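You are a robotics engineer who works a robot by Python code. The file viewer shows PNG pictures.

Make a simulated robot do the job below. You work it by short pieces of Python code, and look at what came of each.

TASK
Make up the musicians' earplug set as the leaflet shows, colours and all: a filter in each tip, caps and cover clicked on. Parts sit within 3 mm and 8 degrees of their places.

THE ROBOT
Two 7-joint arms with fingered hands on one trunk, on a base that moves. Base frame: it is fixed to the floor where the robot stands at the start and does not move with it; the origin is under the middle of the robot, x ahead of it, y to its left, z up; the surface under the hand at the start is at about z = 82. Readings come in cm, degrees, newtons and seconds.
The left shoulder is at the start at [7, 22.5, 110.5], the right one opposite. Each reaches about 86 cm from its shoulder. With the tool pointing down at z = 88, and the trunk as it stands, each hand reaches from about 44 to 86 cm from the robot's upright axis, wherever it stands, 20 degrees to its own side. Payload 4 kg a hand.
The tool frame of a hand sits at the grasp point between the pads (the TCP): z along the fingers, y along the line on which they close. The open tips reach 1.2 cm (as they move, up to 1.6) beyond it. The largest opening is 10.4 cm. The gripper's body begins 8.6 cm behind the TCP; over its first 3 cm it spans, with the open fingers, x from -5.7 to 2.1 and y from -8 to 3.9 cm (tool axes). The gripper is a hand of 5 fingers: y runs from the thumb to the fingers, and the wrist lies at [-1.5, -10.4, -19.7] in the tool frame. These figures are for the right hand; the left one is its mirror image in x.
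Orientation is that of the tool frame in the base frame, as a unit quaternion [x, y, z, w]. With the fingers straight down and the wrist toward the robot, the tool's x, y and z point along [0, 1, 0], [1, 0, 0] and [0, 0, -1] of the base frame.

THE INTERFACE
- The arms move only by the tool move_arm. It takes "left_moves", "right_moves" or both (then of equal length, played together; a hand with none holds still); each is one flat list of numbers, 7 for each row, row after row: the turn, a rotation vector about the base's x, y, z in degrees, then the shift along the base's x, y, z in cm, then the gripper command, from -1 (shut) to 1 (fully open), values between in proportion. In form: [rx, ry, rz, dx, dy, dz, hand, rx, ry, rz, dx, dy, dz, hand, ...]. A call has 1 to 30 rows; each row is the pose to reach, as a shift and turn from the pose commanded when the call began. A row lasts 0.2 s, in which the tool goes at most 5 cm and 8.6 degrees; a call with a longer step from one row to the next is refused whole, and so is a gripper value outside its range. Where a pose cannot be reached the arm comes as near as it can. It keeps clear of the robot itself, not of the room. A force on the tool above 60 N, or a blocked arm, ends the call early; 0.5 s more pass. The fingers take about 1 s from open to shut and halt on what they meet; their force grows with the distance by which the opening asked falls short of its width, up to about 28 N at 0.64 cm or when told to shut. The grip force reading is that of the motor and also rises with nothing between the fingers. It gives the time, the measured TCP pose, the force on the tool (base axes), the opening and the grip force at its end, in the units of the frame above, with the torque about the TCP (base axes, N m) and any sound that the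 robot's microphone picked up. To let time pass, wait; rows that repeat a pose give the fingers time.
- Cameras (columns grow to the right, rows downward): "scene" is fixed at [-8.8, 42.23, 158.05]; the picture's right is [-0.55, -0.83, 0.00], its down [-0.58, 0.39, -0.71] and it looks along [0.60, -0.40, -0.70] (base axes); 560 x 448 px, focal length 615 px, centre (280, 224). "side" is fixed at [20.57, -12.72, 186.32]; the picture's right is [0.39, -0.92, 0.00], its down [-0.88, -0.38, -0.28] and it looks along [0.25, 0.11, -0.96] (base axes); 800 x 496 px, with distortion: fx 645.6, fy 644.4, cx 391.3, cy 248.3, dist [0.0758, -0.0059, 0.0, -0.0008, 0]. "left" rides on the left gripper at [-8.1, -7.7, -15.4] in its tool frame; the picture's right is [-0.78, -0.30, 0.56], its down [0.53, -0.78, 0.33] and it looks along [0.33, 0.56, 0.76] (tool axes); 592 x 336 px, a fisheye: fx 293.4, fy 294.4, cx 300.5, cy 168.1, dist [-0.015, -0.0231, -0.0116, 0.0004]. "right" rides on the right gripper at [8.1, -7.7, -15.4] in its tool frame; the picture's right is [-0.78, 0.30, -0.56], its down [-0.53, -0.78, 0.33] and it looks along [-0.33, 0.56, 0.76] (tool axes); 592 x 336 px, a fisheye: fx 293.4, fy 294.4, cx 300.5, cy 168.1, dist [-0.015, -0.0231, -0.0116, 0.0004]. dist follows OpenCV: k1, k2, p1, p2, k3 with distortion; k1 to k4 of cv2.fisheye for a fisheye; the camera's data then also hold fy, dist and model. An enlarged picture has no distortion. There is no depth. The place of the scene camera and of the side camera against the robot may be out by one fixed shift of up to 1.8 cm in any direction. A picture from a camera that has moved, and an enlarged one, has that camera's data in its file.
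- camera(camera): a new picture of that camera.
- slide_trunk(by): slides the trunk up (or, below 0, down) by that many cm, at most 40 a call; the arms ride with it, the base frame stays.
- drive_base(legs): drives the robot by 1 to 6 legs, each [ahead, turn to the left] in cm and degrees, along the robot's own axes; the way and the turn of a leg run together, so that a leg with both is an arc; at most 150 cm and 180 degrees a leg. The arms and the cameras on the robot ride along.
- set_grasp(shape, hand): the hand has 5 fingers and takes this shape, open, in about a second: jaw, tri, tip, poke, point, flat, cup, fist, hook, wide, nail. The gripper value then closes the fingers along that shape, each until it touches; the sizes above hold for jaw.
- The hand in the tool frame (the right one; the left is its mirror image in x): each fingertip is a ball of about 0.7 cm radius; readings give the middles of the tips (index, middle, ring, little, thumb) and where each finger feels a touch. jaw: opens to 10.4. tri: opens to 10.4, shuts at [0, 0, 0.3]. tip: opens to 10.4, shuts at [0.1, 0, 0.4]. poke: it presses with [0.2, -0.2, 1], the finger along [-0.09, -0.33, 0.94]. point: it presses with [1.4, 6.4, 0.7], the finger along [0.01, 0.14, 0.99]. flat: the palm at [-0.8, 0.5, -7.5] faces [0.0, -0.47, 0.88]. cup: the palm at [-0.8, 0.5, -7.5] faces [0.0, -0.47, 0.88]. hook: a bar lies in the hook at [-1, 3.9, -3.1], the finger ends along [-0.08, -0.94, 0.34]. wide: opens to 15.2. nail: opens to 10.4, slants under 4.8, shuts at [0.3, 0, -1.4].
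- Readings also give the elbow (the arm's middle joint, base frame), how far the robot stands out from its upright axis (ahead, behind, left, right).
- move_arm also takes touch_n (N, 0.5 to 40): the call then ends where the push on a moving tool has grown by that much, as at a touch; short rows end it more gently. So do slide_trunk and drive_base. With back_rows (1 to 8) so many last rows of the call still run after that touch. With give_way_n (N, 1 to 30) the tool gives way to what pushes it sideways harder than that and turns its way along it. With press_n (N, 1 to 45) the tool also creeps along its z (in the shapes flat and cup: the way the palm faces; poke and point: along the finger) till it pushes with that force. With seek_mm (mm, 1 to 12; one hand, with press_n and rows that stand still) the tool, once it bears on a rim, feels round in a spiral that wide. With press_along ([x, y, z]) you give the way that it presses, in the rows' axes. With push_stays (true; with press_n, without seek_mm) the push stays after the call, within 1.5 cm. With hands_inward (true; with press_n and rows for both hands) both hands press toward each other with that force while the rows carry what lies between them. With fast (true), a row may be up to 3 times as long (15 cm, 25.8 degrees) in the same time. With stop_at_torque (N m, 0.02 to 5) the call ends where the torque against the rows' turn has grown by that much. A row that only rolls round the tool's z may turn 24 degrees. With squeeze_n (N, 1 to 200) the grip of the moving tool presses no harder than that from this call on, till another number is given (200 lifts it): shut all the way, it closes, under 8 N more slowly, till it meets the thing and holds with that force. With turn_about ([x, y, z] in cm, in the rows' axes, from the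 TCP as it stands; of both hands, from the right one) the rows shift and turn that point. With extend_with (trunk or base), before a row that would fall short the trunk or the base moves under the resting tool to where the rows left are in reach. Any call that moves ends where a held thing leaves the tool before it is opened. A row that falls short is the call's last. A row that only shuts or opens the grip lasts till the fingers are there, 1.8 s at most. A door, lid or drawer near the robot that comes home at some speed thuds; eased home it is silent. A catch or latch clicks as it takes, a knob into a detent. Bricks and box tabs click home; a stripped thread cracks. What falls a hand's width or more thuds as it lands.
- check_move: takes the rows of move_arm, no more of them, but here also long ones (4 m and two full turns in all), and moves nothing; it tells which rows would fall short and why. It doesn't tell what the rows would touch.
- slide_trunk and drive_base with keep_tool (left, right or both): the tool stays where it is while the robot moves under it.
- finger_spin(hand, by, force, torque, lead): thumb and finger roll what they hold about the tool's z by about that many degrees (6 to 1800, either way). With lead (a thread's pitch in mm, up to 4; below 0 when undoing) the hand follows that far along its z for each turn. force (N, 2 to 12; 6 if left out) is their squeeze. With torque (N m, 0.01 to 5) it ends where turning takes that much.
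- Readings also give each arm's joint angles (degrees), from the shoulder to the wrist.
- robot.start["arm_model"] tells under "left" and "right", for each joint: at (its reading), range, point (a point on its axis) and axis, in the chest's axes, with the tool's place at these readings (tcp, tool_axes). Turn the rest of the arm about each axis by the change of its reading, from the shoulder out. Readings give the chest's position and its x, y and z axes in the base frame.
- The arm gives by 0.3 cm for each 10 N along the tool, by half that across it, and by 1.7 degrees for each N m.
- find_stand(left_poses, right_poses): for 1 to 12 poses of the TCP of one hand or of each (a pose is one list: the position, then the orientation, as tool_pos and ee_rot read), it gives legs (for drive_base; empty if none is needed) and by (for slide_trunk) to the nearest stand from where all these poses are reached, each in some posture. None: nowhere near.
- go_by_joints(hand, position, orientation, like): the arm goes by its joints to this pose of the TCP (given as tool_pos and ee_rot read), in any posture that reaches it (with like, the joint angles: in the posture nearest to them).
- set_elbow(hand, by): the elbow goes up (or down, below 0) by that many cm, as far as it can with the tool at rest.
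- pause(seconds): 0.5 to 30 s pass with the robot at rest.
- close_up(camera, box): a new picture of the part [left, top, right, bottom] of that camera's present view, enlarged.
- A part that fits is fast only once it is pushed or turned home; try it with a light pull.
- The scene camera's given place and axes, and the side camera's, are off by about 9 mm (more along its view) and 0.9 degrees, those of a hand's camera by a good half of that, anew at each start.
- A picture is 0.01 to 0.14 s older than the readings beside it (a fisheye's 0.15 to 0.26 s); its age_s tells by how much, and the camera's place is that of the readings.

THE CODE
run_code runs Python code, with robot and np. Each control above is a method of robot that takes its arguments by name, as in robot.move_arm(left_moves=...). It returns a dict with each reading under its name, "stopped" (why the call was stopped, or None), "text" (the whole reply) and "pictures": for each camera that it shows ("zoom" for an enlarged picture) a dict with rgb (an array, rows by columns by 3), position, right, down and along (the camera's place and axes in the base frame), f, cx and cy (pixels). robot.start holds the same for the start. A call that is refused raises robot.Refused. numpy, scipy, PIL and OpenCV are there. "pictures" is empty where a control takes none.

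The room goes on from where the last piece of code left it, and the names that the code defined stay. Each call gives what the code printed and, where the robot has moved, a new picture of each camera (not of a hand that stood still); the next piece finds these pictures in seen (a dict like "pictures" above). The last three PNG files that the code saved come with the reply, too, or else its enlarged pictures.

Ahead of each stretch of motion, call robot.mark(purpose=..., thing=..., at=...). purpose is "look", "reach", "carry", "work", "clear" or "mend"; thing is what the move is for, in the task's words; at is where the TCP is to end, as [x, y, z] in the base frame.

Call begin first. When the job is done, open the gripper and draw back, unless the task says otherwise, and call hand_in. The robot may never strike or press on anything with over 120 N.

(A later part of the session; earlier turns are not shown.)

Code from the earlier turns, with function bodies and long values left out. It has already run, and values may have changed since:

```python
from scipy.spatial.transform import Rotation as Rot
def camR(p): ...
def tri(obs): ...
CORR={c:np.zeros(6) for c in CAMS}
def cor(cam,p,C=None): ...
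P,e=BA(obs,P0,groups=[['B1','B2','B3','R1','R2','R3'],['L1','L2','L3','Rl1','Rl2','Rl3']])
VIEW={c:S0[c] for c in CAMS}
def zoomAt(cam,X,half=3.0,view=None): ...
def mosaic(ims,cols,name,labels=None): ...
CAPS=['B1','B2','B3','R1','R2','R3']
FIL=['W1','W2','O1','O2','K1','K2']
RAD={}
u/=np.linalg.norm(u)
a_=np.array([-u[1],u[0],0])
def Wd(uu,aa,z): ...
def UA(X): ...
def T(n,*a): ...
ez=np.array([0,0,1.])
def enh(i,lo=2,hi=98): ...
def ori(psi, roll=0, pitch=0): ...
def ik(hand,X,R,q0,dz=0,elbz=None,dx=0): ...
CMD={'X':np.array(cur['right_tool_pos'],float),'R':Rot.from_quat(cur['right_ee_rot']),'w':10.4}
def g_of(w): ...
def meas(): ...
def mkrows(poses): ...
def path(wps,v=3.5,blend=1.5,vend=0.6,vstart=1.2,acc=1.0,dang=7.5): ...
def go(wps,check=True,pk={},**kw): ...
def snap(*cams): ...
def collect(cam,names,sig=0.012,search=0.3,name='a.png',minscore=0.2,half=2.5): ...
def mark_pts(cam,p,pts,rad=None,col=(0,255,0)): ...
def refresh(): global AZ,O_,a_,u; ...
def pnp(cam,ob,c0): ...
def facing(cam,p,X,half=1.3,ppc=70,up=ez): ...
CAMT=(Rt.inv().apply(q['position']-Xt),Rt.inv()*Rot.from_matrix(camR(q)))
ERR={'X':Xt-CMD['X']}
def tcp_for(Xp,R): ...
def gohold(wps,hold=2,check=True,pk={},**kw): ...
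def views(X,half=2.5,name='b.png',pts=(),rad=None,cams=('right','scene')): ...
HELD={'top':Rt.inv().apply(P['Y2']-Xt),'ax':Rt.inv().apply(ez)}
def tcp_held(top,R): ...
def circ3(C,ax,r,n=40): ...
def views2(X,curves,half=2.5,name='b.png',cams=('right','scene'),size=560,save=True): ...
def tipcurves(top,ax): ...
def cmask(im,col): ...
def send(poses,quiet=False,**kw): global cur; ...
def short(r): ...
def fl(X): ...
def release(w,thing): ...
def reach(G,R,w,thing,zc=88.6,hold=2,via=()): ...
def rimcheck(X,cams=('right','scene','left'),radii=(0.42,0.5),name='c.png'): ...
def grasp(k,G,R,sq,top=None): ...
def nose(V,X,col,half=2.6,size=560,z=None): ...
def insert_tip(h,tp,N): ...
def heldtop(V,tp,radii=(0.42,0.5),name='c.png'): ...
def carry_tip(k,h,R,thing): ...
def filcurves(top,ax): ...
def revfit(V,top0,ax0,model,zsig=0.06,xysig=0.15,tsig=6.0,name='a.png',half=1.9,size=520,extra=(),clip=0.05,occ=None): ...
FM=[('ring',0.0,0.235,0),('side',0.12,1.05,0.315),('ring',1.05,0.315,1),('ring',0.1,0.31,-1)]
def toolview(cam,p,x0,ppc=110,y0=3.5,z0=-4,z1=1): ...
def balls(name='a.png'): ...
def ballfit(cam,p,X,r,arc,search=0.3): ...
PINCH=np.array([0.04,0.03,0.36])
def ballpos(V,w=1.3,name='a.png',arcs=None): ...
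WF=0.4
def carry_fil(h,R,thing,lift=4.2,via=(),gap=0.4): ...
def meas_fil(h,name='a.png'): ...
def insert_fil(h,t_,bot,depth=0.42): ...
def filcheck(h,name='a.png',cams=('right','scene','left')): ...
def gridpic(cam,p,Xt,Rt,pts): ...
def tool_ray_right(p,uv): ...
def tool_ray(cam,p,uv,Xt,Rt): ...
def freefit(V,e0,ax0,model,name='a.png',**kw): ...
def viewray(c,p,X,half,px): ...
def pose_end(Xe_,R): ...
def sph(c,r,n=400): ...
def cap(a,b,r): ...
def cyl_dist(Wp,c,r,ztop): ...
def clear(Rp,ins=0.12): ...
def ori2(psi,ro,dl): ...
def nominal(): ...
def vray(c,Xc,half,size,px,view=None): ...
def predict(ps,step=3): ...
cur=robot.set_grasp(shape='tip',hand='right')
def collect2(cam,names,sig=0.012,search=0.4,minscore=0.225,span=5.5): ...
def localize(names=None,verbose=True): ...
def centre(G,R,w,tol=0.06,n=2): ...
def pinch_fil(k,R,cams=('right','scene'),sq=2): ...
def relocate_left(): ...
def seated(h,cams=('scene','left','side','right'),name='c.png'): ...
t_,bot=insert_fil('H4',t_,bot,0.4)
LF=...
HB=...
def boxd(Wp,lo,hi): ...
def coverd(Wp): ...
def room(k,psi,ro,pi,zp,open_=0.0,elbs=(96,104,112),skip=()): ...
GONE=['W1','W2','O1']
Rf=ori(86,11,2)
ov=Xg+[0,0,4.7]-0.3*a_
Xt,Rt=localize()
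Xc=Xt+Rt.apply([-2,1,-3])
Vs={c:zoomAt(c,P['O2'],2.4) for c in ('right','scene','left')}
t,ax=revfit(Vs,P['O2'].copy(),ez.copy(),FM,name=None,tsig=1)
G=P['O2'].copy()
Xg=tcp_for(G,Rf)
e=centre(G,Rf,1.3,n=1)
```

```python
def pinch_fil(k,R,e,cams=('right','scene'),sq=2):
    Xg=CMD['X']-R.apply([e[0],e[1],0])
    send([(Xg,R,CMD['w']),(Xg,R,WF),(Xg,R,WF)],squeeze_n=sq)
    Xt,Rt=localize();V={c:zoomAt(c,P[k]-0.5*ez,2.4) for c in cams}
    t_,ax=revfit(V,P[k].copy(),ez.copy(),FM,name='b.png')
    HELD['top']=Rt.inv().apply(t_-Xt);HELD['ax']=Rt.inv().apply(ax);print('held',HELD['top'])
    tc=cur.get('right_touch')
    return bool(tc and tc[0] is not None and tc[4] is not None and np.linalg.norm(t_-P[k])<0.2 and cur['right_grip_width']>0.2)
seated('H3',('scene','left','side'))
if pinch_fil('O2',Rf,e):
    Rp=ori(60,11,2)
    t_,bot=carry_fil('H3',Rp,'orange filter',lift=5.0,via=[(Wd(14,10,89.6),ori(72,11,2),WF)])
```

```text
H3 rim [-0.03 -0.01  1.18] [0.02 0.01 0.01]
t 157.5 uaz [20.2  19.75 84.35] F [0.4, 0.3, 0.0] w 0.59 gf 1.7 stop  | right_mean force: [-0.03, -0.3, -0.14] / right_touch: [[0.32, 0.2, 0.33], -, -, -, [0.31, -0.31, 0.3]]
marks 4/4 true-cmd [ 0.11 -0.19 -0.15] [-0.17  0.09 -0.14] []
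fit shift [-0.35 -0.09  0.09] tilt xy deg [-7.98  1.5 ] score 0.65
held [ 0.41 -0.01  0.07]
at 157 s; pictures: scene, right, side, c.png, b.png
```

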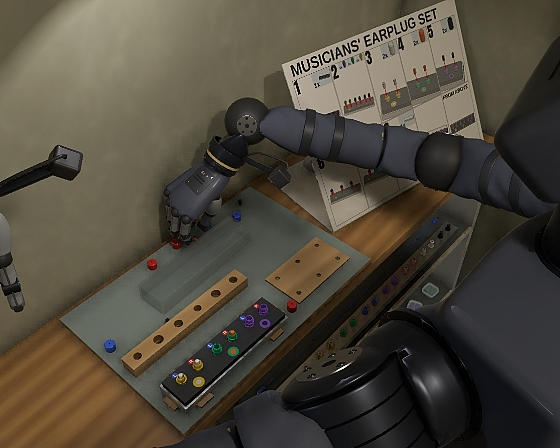

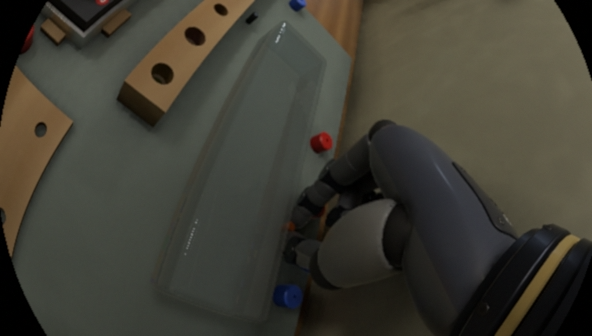

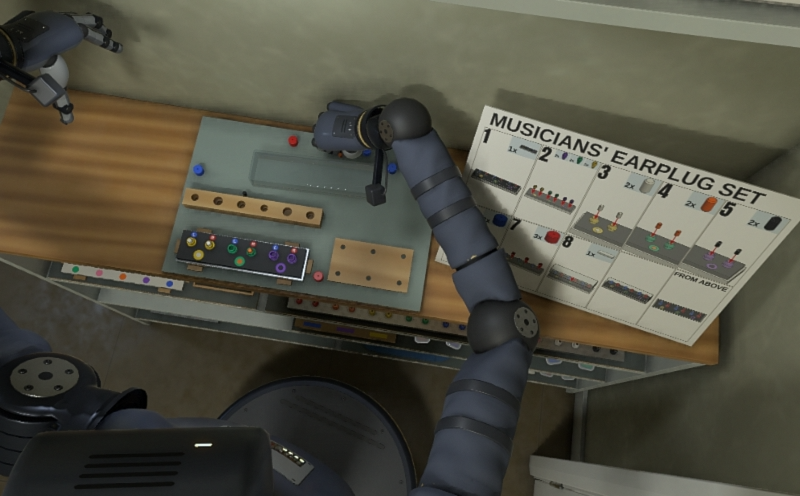

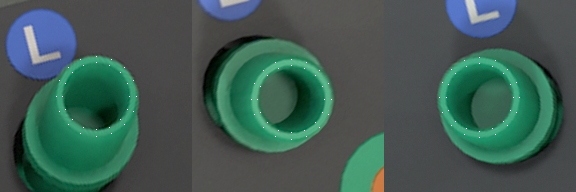

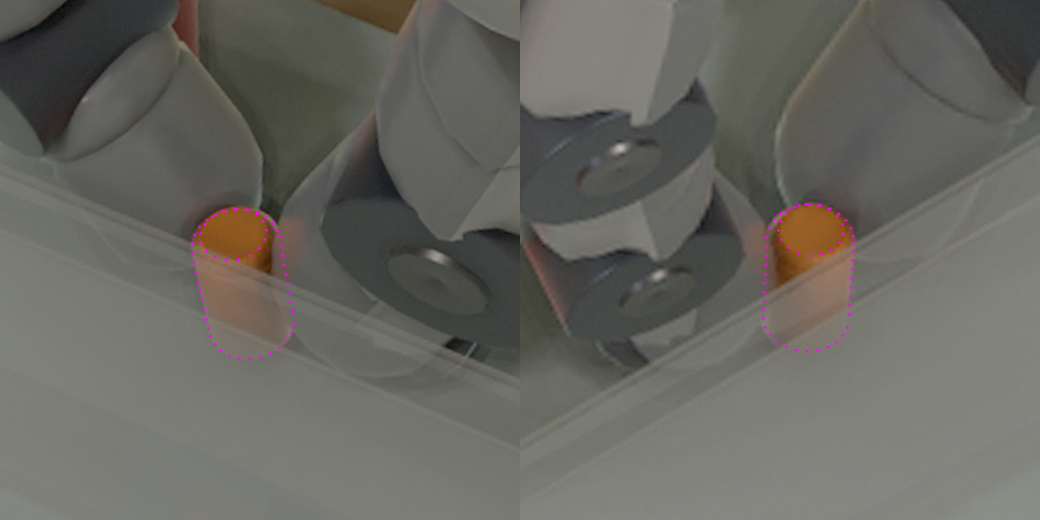

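```python
robot.mark(purpose='mend',thing='orange filter',at=fl(CMD['X']))
R=CMD['R'];X0=CMD['X'].copy()
send([(X0,R,1.3)]*4)
Xt,Rt=localize();snap('scene');relocate_left()
g=P['O2']+np.array([-0.2,-0.08,0])
Vs={c:zoomAt(c,g,2.4) for c in ('right','scene')}
t,ax=revfit(Vs,g,ez.copy(),FM,name='b.png',tsig=3,xysig=0.3);print(t-P['O2'],'in tool',Rt.inv().apply(t-0.14*ez-Xt))
V=balls('a.png')
```

```text
t 159.0 uaz [20.21 19.75 84.35] F [-0.3, -1.0, 0.5] w 1.58 gf 0.1 stop  | right_mean force: [0.01, 0.02, 0.19]
marks 4/4 true-cmd [ 0.11 -0.19 -0.16] [-0.16  0.13 -0.15] []
fit shift [-0.03 -0.    0.05] tilt xy deg [-0.94 -0.8 ] score 0.72
[-0.23 -0.08  0.05] in tool [ 0.33 -0.02  0.25]
at 159 s; pictures: scene, right, side, b.png, a.png
```

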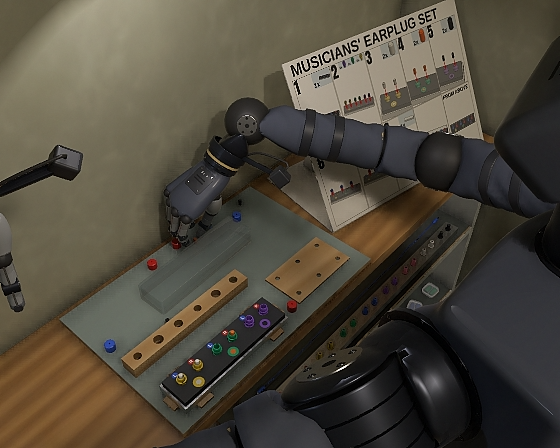

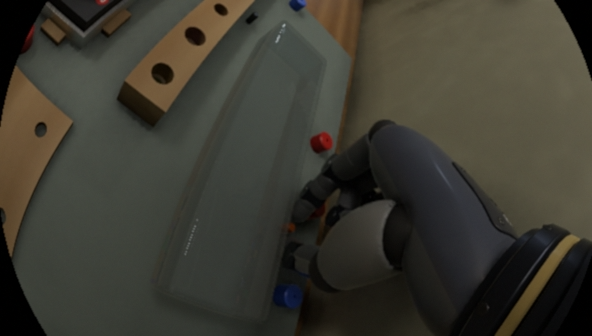

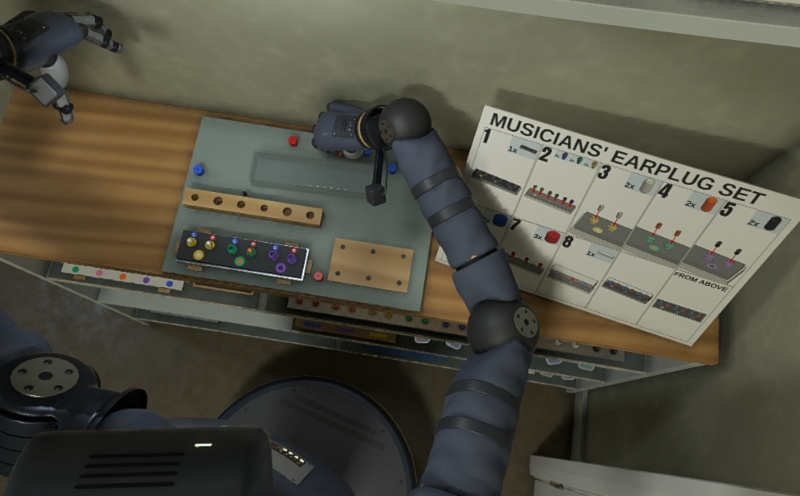

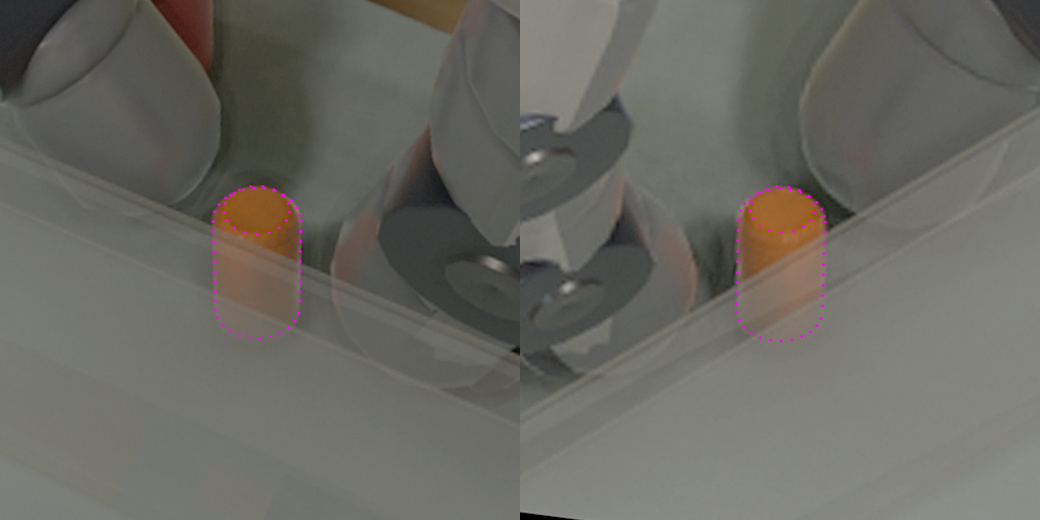

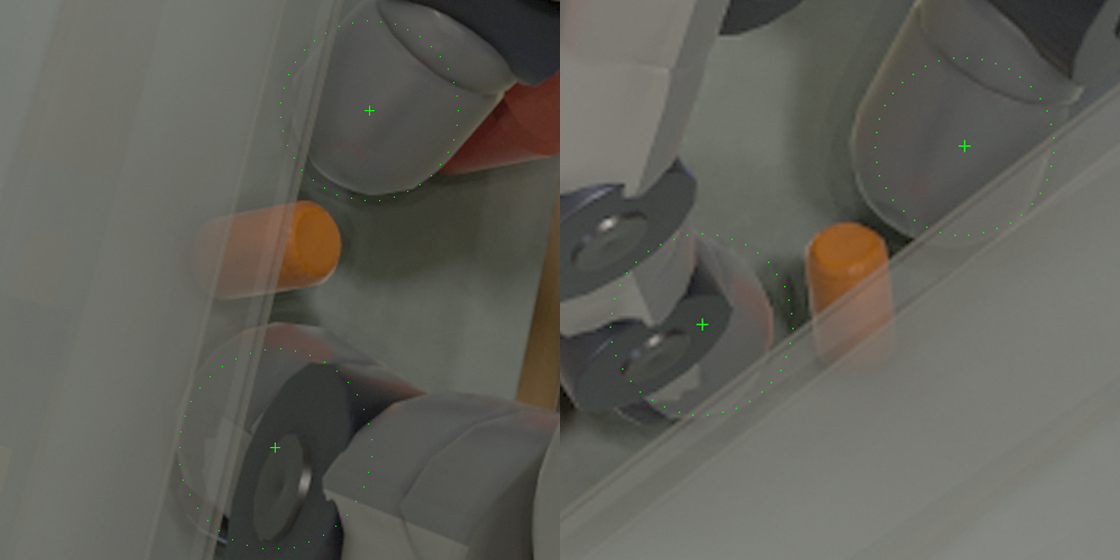

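```python
P['O2'][:2]=t[:2]
print(cur['right_fingertips'])
b=ballpos(V,w=1.35,name='a.png',arcs=({'scene':(-70,40),'right':(-30,120)},{'scene':(60,215),'right':(120,250)}))
def side2(V,Xc,half=1.9):
    return views2(Xc,[],half=half,cams=list(V),save=False)
ims=[]
for c,p in V.items():
    im,e1,e2=facing(c,p,Xt+Rt.apply([0,0,0.3]),2.2,130);ims.append(enh(im,3,97))
mosaic(ims,2,'b.png');
```

```text
[[0.15, 1.27, 0.32], [-0.9, -0.28, -4.71], [-2.49, -0.69, -5.42], [-3.78, -0.85, -6.16], [-0.02, -1.49, 0.34]]
ball [0.06 1.35 0.4 ] [0.01 0.01] z 84.07
ball [-0.04 -1.33  0.31] [0.01 0.01] z 84.09
at 159 s; pictures: a.png, b.png
```

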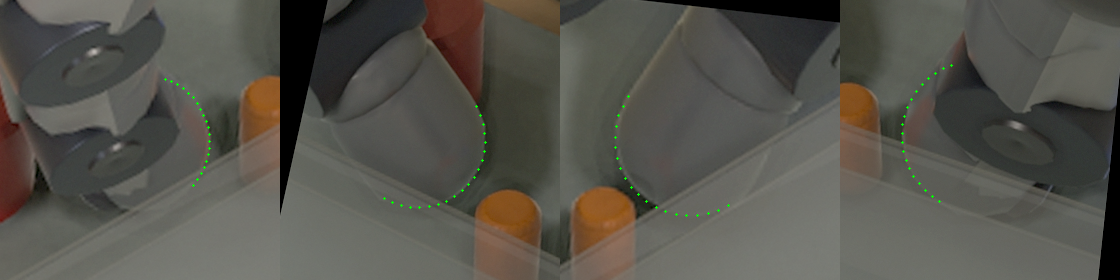

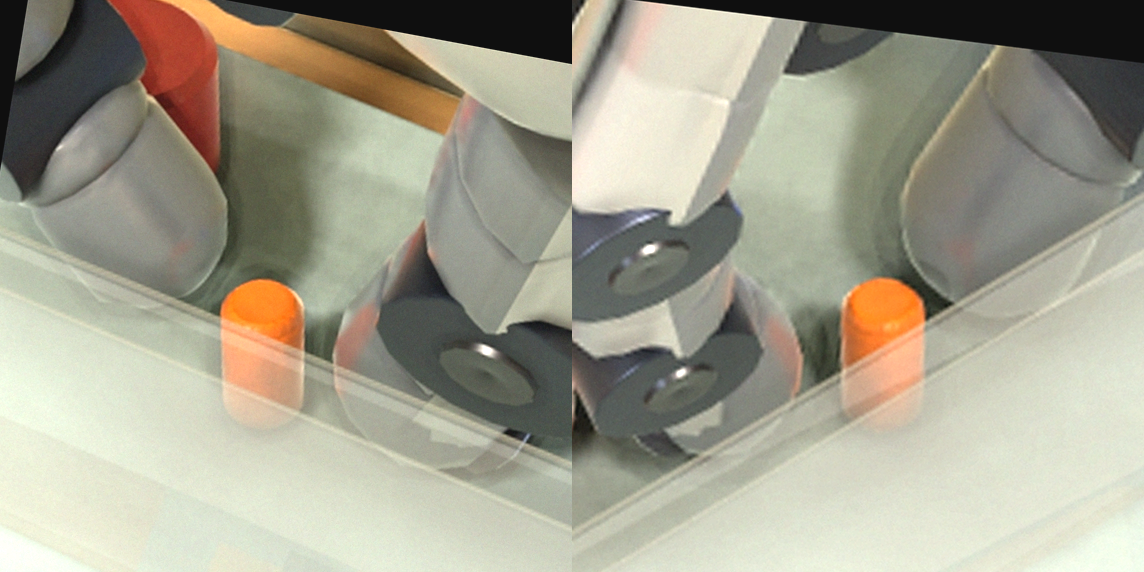

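```python
PINCH=np.array([0.005,0.03,0.36])
Rf=ori(88,8,2)
G=P['O2'].copy();G[2]=84.08
send([(tcp_for(G,Rf),Rf,1.3)]*3)
def centre(G,R,w,tol=0.03,n=2):
    for i in range(n+1):
        Xt,Rt=localize();e=Rt.inv().apply(Xt+Rt.apply(PINCH)-G);print('pinch - target',e)
        touch='right_touch' in cur['text']
        if (abs(e[0])<tol and abs(e[1])<0.07 and abs(e[2])<0.06 and not touch) or i==n: return e
        send([(tcp_for(G,R)+[0,0,0.05*touch],R,w)]*3)
e=centre(G,Rf,1.3,n=1)
Xt,Rt=ERR['T'];Vs={c:zoomAt(c,P['O2'],2.4) for c in ('right','scene')}
t,ax=revfit(Vs,P['O2'].copy(),ez.copy(),FM,name='b.png',tsig=1);print('in tool',Rt.inv().apply(t-0.14*ez-Xt))
```

```text
t 159.8 uaz [20.22 19.52 84.35] F [-0.6, 1.1, 0.0] w 1.59 gf 0.0 stop  | right_mean force: [0.07, -0.3, 0.03]
marks 5/5 true-cmd [ 0.09 -0.13 -0.21] [-0.14  0.02 -0.06] []
pinch - target [0.01 0.07 0.05]
fit shift [0.01 0.   0.04] tilt xy deg [-0.35 -0.34] score 0.74
in tool [-0.02 -0.04  0.28]
at 160 s; pictures: scene, right, side, b.png
```

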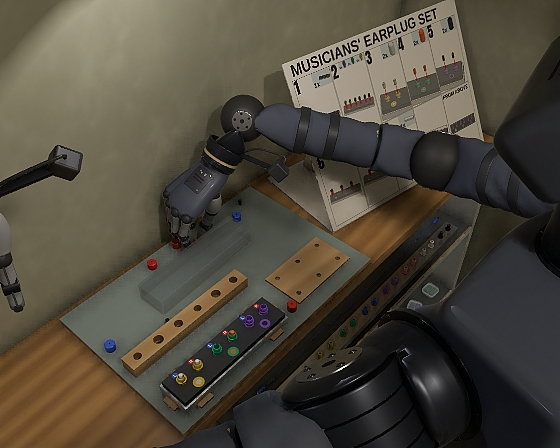

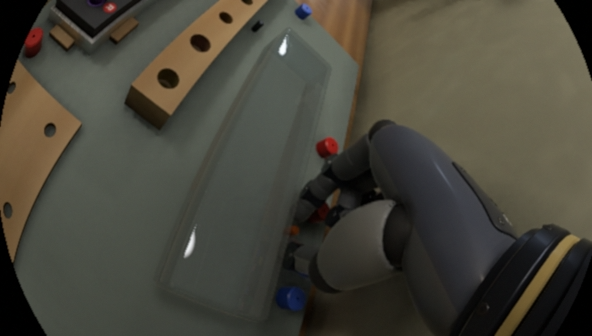

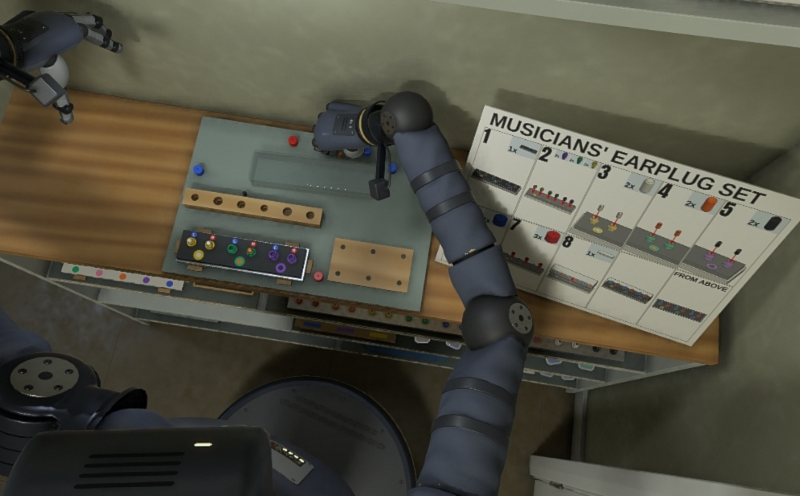

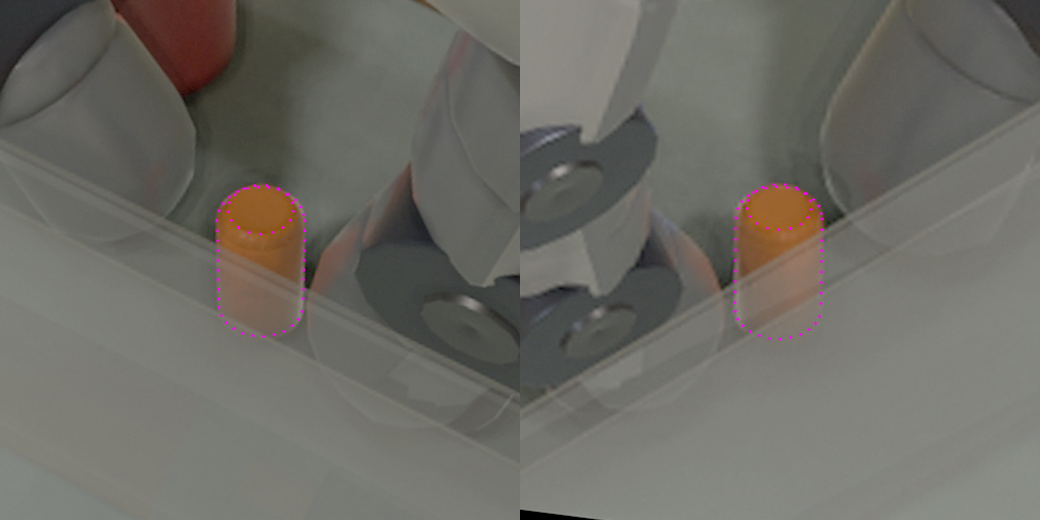

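```python
def pinch_fil(k,R,cams=('right','scene'),sq=2):
    Xg=CMD['X'].copy()
    send([(Xg,R,WF),(Xg,R,WF)],squeeze_n=sq)
    Xt,Rt=localize();V={c:zoomAt(c,P[k]-0.5*ez,2.4) for c in cams}
    t_,ax=revfit(V,P[k].copy(),ez.copy(),FM,name='b.png')
    HELD['top']=Rt.inv().apply(t_-Xt);HELD['ax']=Rt.inv().apply(ax);print('held',HELD['top'])
    tc=cur.get('right_touch')
    return bool(tc and tc[0] is not None and tc[4] is not None and np.linalg.norm((t_-P[k])[:2])<0.15 and cur['right_grip_width']>0.2)
P['T3'][2]=86.28
if pinch_fil('O2',Rf):
    Rp=ori(60,8,2)
    t_,bot=carry_fil('H3',Rp,'orange filter',lift=5.0,via=[(Wd(14,10,89.6),ori(72,8,2),WF)],gap=0.45)
```

```text
t 160.9 uaz [20.19 19.52 84.34] F [-0.8, 0.0, -0.7] w 0.69 gf 1.8 stop  | right_mean force: [-0.17, 0.1, -0.13] / right_touch: [[0.08, 0.26, 0.4], -, -, -, [0.03, -0.41, 0.34]]
marks 5/5 true-cmd [ 0.07 -0.12 -0.18] [-0.14 -0.   -0.11] []
fit shift [-0.07  0.07  0.1 ] tilt xy deg [-3.42 -2.54] score 0.65
held [-0.    0.04  0.1 ]
t 164.6 uaz [ 6.54 -0.18 87.98] F [-0.2, 0.5, 0.7] w 0.51 gf 2.0 stop  | right_mean force: [0.07, 0.07, -0.16] / right_touch: [[0.09, 0.35, 0.46], -, -, -, [-0.09, -0.27, 0.29]]
marks 3/6 true-cmd [-0.01 -0.13 -0.16] [-0.12  0.27  0.28] [('L1', 0.66), ('Rl1', 0.46), ('Rl2', 0.44)]
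fit shift [ 0.05  0.03 -0.08] tilt xy deg [0.3  2.33] score 0.72
bottom - rim [-0.04 -0.02  0.39] top - rim [-0.04  0.03  1.59]
at 165 s; pictures: scene, right, side, b.png, a.png
```

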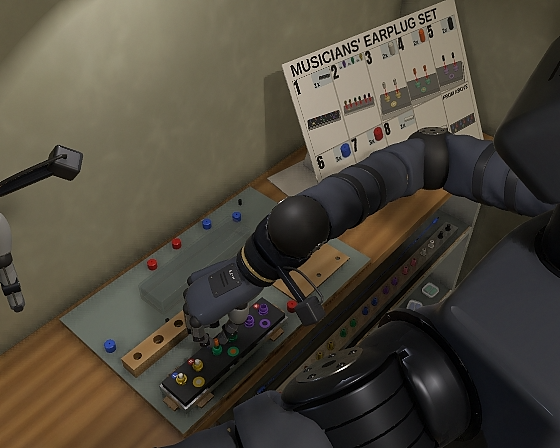

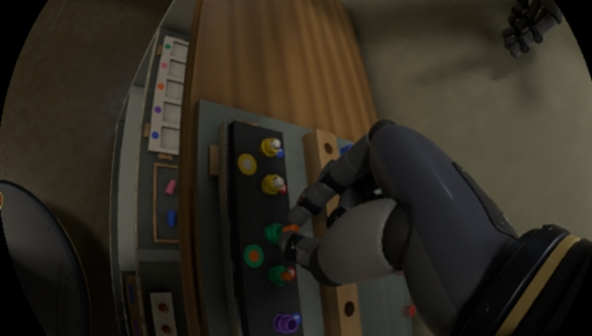

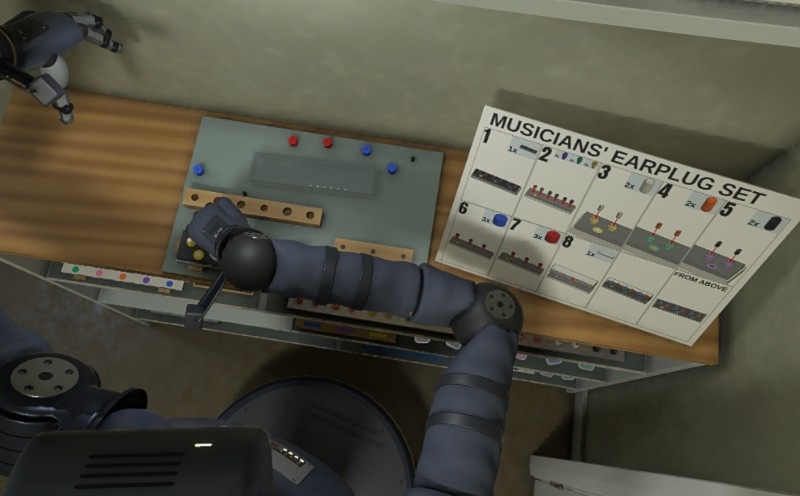

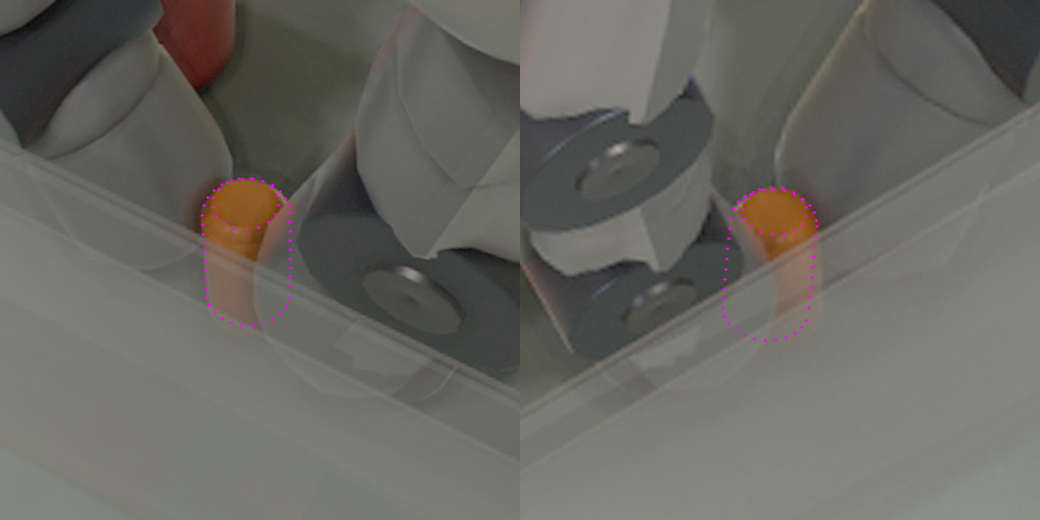

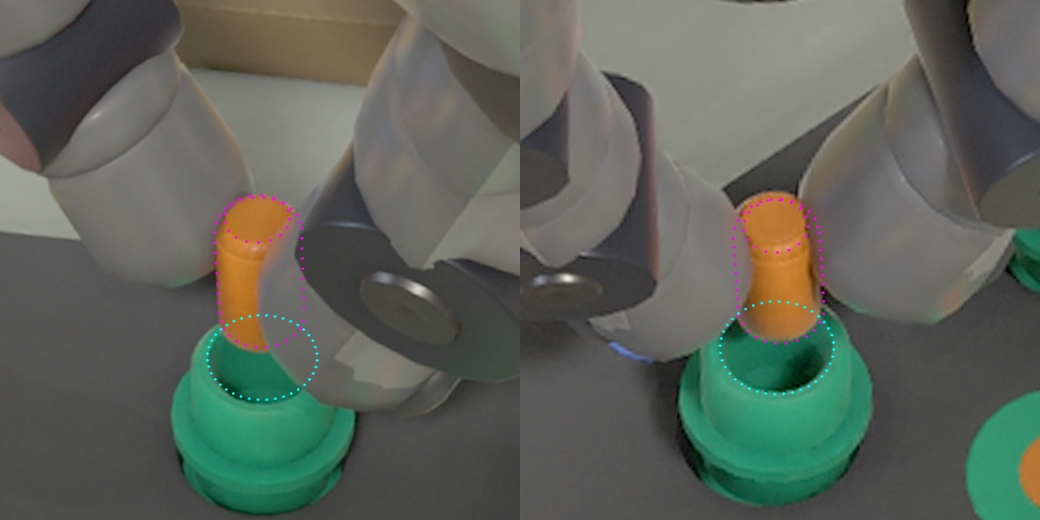

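```python
t_,bot=insert_fil('H3',t_,bot,0.42)
d=bot-P['T3']
if d[2]<-0.2 and np.linalg.norm(d[:2])<0.15:
    release(1.3,'orange filter')
    Rf=ori(90,-3,2)
    G=P['K1'].copy();G[2]=84.1
    Xg=tcp_for(G,Rf);ov=Xg+[0,0,4.6]
    robot.mark(purpose='reach',thing='black filter',at=fl(Xg))
    gohold([(CMD['X']+[0,0,1.8],CMD['R'],1.3,1.5),(ov,Rf,1.3),(Xg+[0,0,2.3],Rf,1.3,0.8)],hold=3,pk=dict(vstart=0.6,vend=0.3,acc=0.6,blend=1.0))
    Xt,Rt=localize();snap('scene','side');relocate_left()
    print('pinch - target',UA(Xt+Rt.apply(PINCH))-UA(G))
    filcheck('H3',name='a.png',cams=('scene','right'))
    Vs={c:zoomAt(c,P['K1'],2.4) for c in ('right','scene')}
    t,ax=revfit(Vs,P['K1'].copy(),ez.copy(),[('ring',0.0,0.235,0),('side',0.12,0.4,0.315),('ring',0.1,0.31,-1)],name='b.png',tsig=1,zsig=0.02);print(t-P['K1'])
```

```text
t 166.4 uaz [ 6.47  0.02 87.15] F [0.5, 0.1, -0.1] w 0.51 gf 1.8 stop  | right_mean force: [-0.57, 0.18, -0.3] / right_touch: [[0.13, 0.29, 0.37], -, -, -, [-0.05, -0.28, 0.31]]
marks 3/5 true-cmd [ 0.02 -0.13 -0.1 ] [-0.27 -0.14  0.37] [('Rl1', 0.48), ('Rl2', 0.29)]
fit shift [ 0.04  0.   -0.03] tilt xy deg [-0.86  2.64] score 0.73
bottom - rim [ 0.1  -0.02 -0.38] top - rim [0.08 0.04 0.82]
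t 170.5 uaz [ 6.02  9.96 86.76] F [0.6, -1.1, -0.3] w 1.27 gf 0.1 stop  | right_mean force: [0.06, -0.46, -0.32]
marks 6/6 true-cmd [ 0.03 -0.2  -0.11] [-0.13 -0.01  0.04] []
pinch - target [ 0.07 -0.01  2.29]
fit shift [ 0.03 -0.    0.03] tilt xy deg [-0.12 -2.21] score 0.91
H3 filter top - rim [ 0.03 -0.    0.43]
fit shift [0.01 0.   0.03] tilt xy deg [ 1.31 -1.04] score 0.72
[0.01 0.   0.03]
at 171 s; pictures: scene, right, side, a.png, b.png
```

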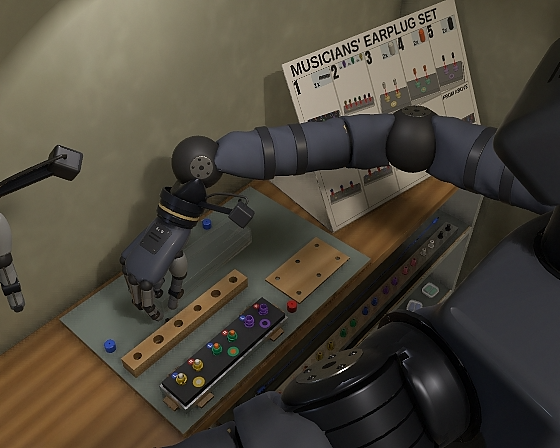

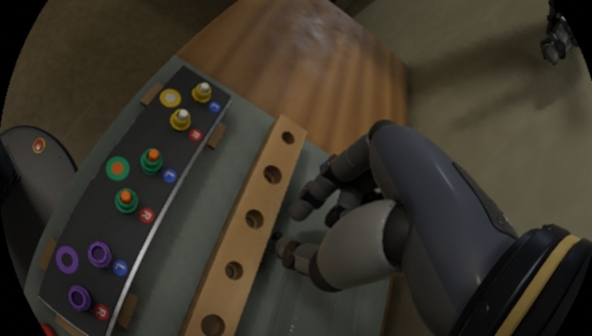

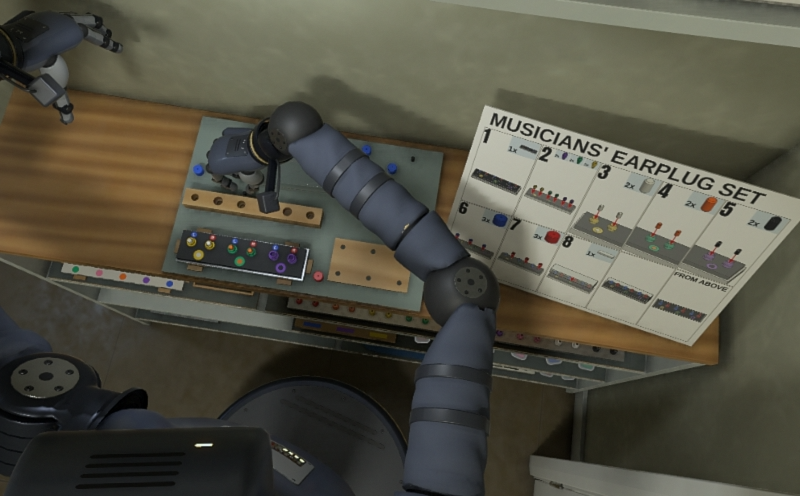

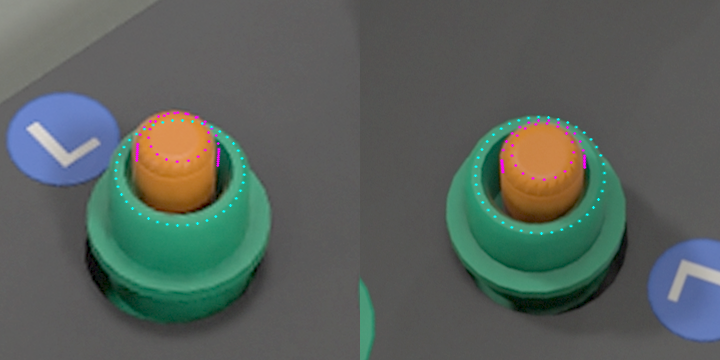

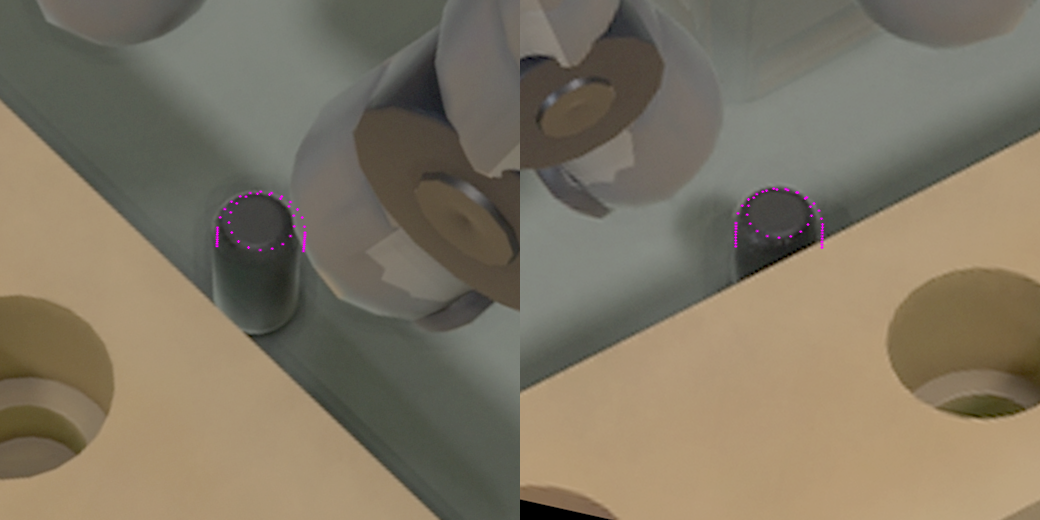

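```python
for nm,k,r_ in (('S1','Y1',0.61),('S2','P1',0.76),('S3','G1',0.68),('S4','Y2',0.61),('S5','P2',0.76),('S6','G2',0.68)):
    P[nm]=P[k].copy();P[nm][2]=85.15;RAD[nm]=[r_]
ob=collect2('scene',['S1','S2','S3','S4','S5','S6']);ob2=collect2('right',['S1','S2','S3','S4','S5','S6'])
for o in ob+ob2:
    c=CORR[o['cam']];d=o['R']@Rot.from_rotvec(c[3:]).apply(o['d']);t0=o['t']+o['R']@c[:3];print(o['cam'],o['name'],t0+d*(85.15-t0[2])/d[2]-P[o['name']])
KM=[('ring',0.0,0.215,0),('side',0.12,1.0,0.31),('ring',1.05,0.31,1)]
def fil_in_tool(k,zp=84.08,name='b.png',cams=('right',),model=KM):
    Xt,Rt=ERR['T'];Vs={c:zoomAt(c,P[k]-0.3*ez,2.0) for c in cams};t0=P[k].copy();t0[2]=84.235
    t,ax=revfit(Vs,t0,ez.copy(),model,name=name,tsig=0.3,zsig=0.005,half=1.5,size=600);t[2]=zp
    f=Rt.inv().apply(t-Xt);print('filter in tool',f);return t
Xg=tcp_for(G,Rf)
gohold([(Xg+[0,0,1.0],Rf,1.3),(Xg,Rf,1.3)],hold=3,pk=dict(vstart=0.4,vend=0.2,acc=0.3,v=0.5),touch_n=3)
Xt,Rt=localize();G=fil_in_tool('K1');e=Rt.inv().apply(Xt+Rt.apply(PINCH)-G);print(e)
V=balls('a.png')
```

```text
scene S1 [-0.01 -0.01  0.  ]
scene S2 [ 0. -0.  0.]
scene S3 [0. 0. 0.]
scene S4 [-0.01 -0.    0.  ]
scene S5 [-0.  0.  0.]
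scene S6 [0.   0.01 0.  ]
right S1 [-0.06  0.    0.  ]
right S2 [-0.05 -0.01  0.  ]
right S3 [-0.05 -0.01  0.  ]
right S4 [-0.04 -0.01  0.  ]
t 172.3 uaz [ 5.94 10.15 84.38] F [0.7, 0.4, 0.3] w 1.27 gf 0.0 stop  | right_mean force: [0.12, -0.12, 0.22]
marks 4/4 true-cmd [ 0.14 -0.18 -0.1 ] [-0.01 -0.03  0.01] []
fit shift [-0.01  0.04 -0.  ] tilt xy deg [0.02 0.32] score 0.68
filter in tool [0.11 0.08 0.39]
[-0.1  -0.05 -0.03]
at 172 s; pictures: scene, right, side, b.png, a.png
```

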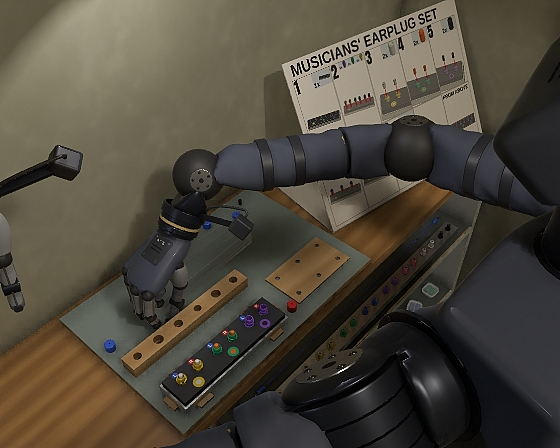

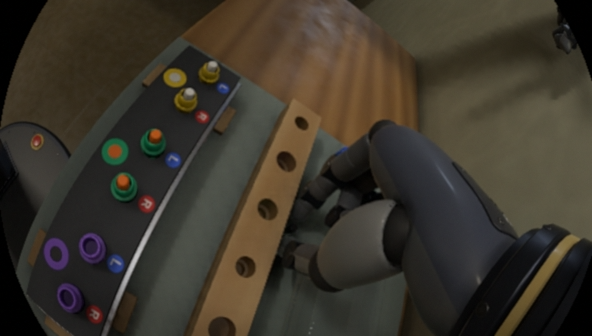

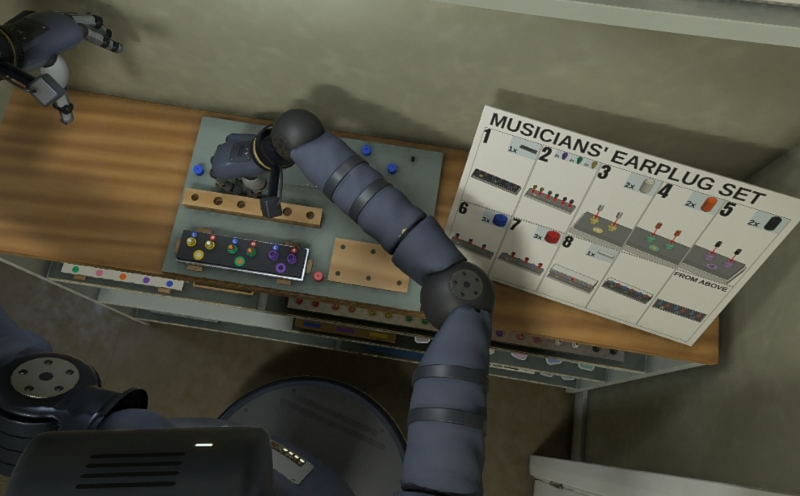

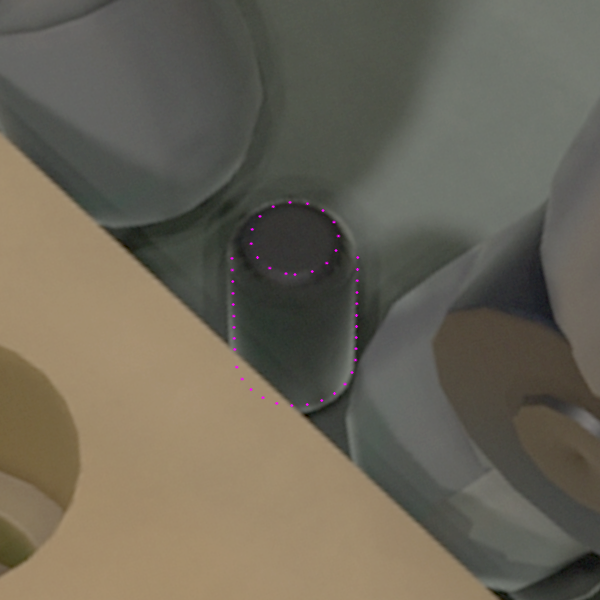

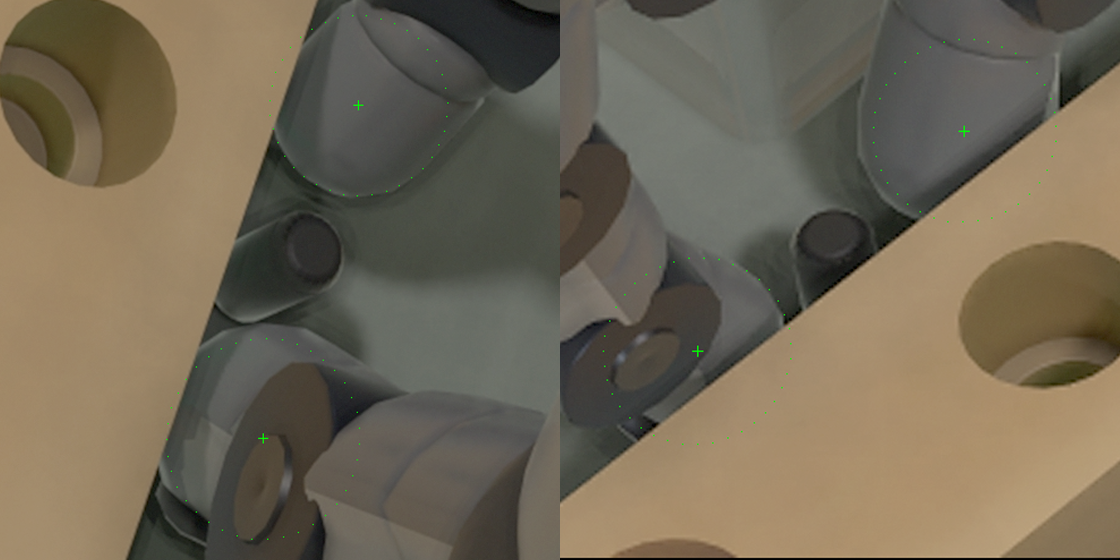

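```python
STATIC=['L1','Rl1','C1','L2','Rl2','C2','L3','Rl3','C3','S1','S2','S3','S4','S5','S6','R3','D1','D4','D2','D5','R1','R2','B2','B3']
KM=[('ring',0.0,0.22,0),('side',0.12,1.0,0.315),('ring',1.08,0.31,1)]
def centre_fil(k,R,w=1.3,n=2,zp=84.08):
    for i in range(n+1):
        Xt,Rt=localize();G=fil_in_tool(k,zp,model=KM);e=Rt.inv().apply(Xt+Rt.apply(PINCH)-G);touch='right_touch' in cur['text'];print('pinch - target',e)
        ok=-0.035<e[0]<0.04 and abs(e[1])<0.08 and abs(e[2])<0.07 and not touch
        if ok or i==n: return ok
        send([(tcp_for(G,R)+[0,0,0.05*touch],R,w)]*3)
ok=centre_fil('K1',Rf)
held=ok and pinch_fil('K1',Rf);print(ok,held)
```

```text
marks 7/7 true-cmd [ 0.16 -0.23 -0.02] [-0.31 -0.04  0.02] []
fit shift [0.05 0.04 0.  ] tilt xy deg [0.06 0.17] score 0.68
filter in tool [0.07 0.12 0.47]
pinch - target [-0.06 -0.09 -0.11]
t 173.0 uaz [ 5.77 10.14 84.25] F [0.1, -0.9, -0.1] w 1.27 gf 0.0 stop  | right_mean force: [0.27, -0.1, 0.19]
marks 7/7 true-cmd [ 0.12 -0.3  -0.01] [-0.33 -0.05  0.04] []
fit shift [0.05 0.04 0.  ] tilt xy deg [0.1  0.02] score 0.66
filter in tool [-0.06  0.09  0.37]
pinch - target [ 0.06 -0.06 -0.01]
t 173.9 uaz [ 5.73 10.18 84.23] F [-0.3, 0.5, -0.1] w 1.29 gf 0.1 stop  | right_mean force: [-0.23, -0.19, 0.24] / right_touch: [-, -, -, -, [0.45, -1.69, 1.2]]
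marks 6/6 true-cmd [ 0.13 -0.31 -0.04] [-0.35 -0.05  0.01] []
fit shift [0.05 0.04 0.  ] tilt xy deg [-0.39  0.22] score 0.65
filter in tool [0.01 0.05 0.33]
pinch - target [-0.   -0.02  0.03]
False False
at 174 s; pictures: scene, side, b.png
```

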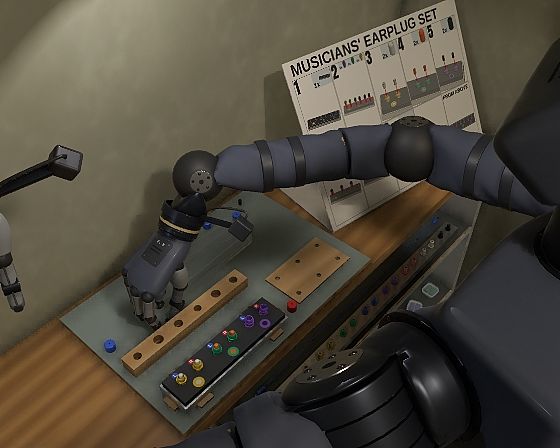

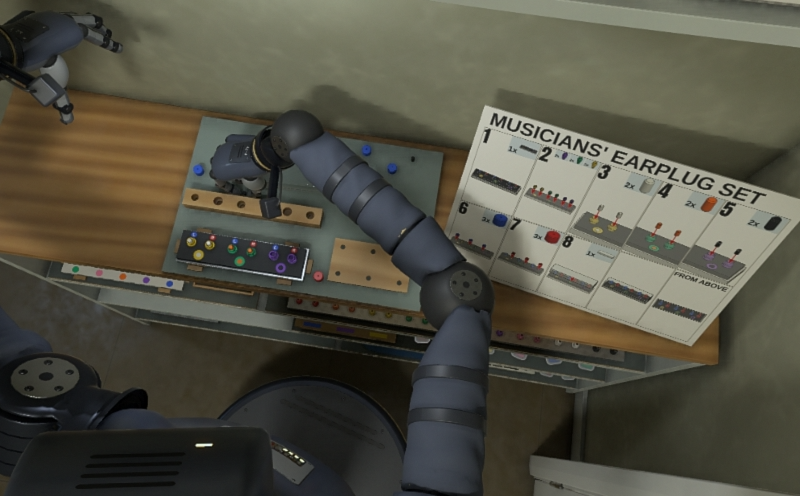

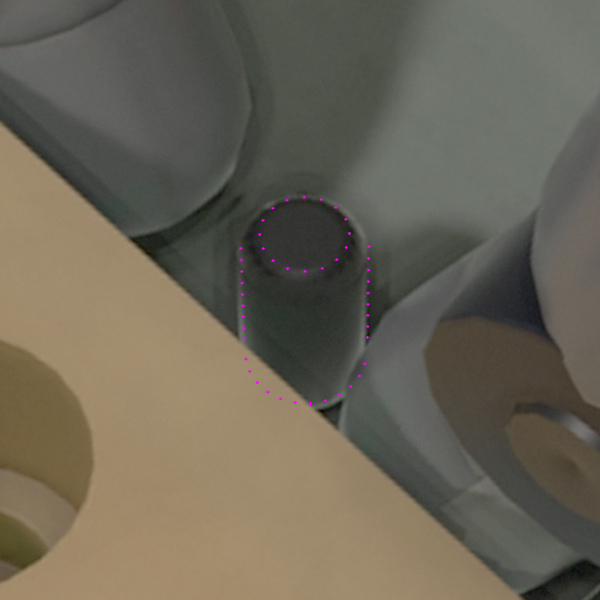

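```python
snap('scene')
for names in (['L1','Rl1','C1','L2','Rl2','C2','L3','Rl3','C3','S1','S2','S3','S4','S5'],):
    p=VIEW['right'];Rn_=camR(p);c0=CORR['right'].copy()
    ob=collect('right',names,search=0.3,name='a.png',minscore=0.25);c,e=pnp('right',ob,c0);print([(o['name'],round(float(x),3)) for o,x in zip(ob,e)])
    CORR['right']=c;q=cor('right',p);Rt=Rot.from_matrix(camR(q))*CAMT[1].inv();Xt=q['position']-Rt.apply(CAMT[0]);print(Xt-CMD['X'],np.degrees((Rt*CMD['R'].inv()).as_rotvec()))
ERR['T']=(Xt,Rt);ERR['X']=Xt-CMD['X']
Vs={c:zoomAt(c,P['K1'],2.0) for c in ('right','scene')}
t,ax=revfit(Vs,P['K1'].copy(),ez.copy(),[('ring',0.0,0.22,0),('side',0.12,0.4,0.315)],name='b.png',tsig=0.3,zsig=0.1,half=1.3);t2=t.copy();t2[2]-=0.15;print(t,Rt.inv().apply(t2-Xt))
```

```text
[('L1', 0.022), ('Rl1', 0.015), ('C1', 0.014), ('L2', 0.009), ('Rl2', 0.007), ('C2', 0.002), ('L3', 0.015), ('C3', 0.014), ('S1', 0.032), ('S2', 0.023), ('S3', 0.009), ('S4', 0.009)]
[ 0.13 -0.3  -0.05] [-0.32 -0.14 -0.01]
fit shift [ 0.05 -0.01  0.02] tilt xy deg [-0.05 -0.09] score 0.63
[45.49 24.25 84.23] [ 0.03 -0.02  0.32]
at 174 s; pictures: a.png, b.png
```

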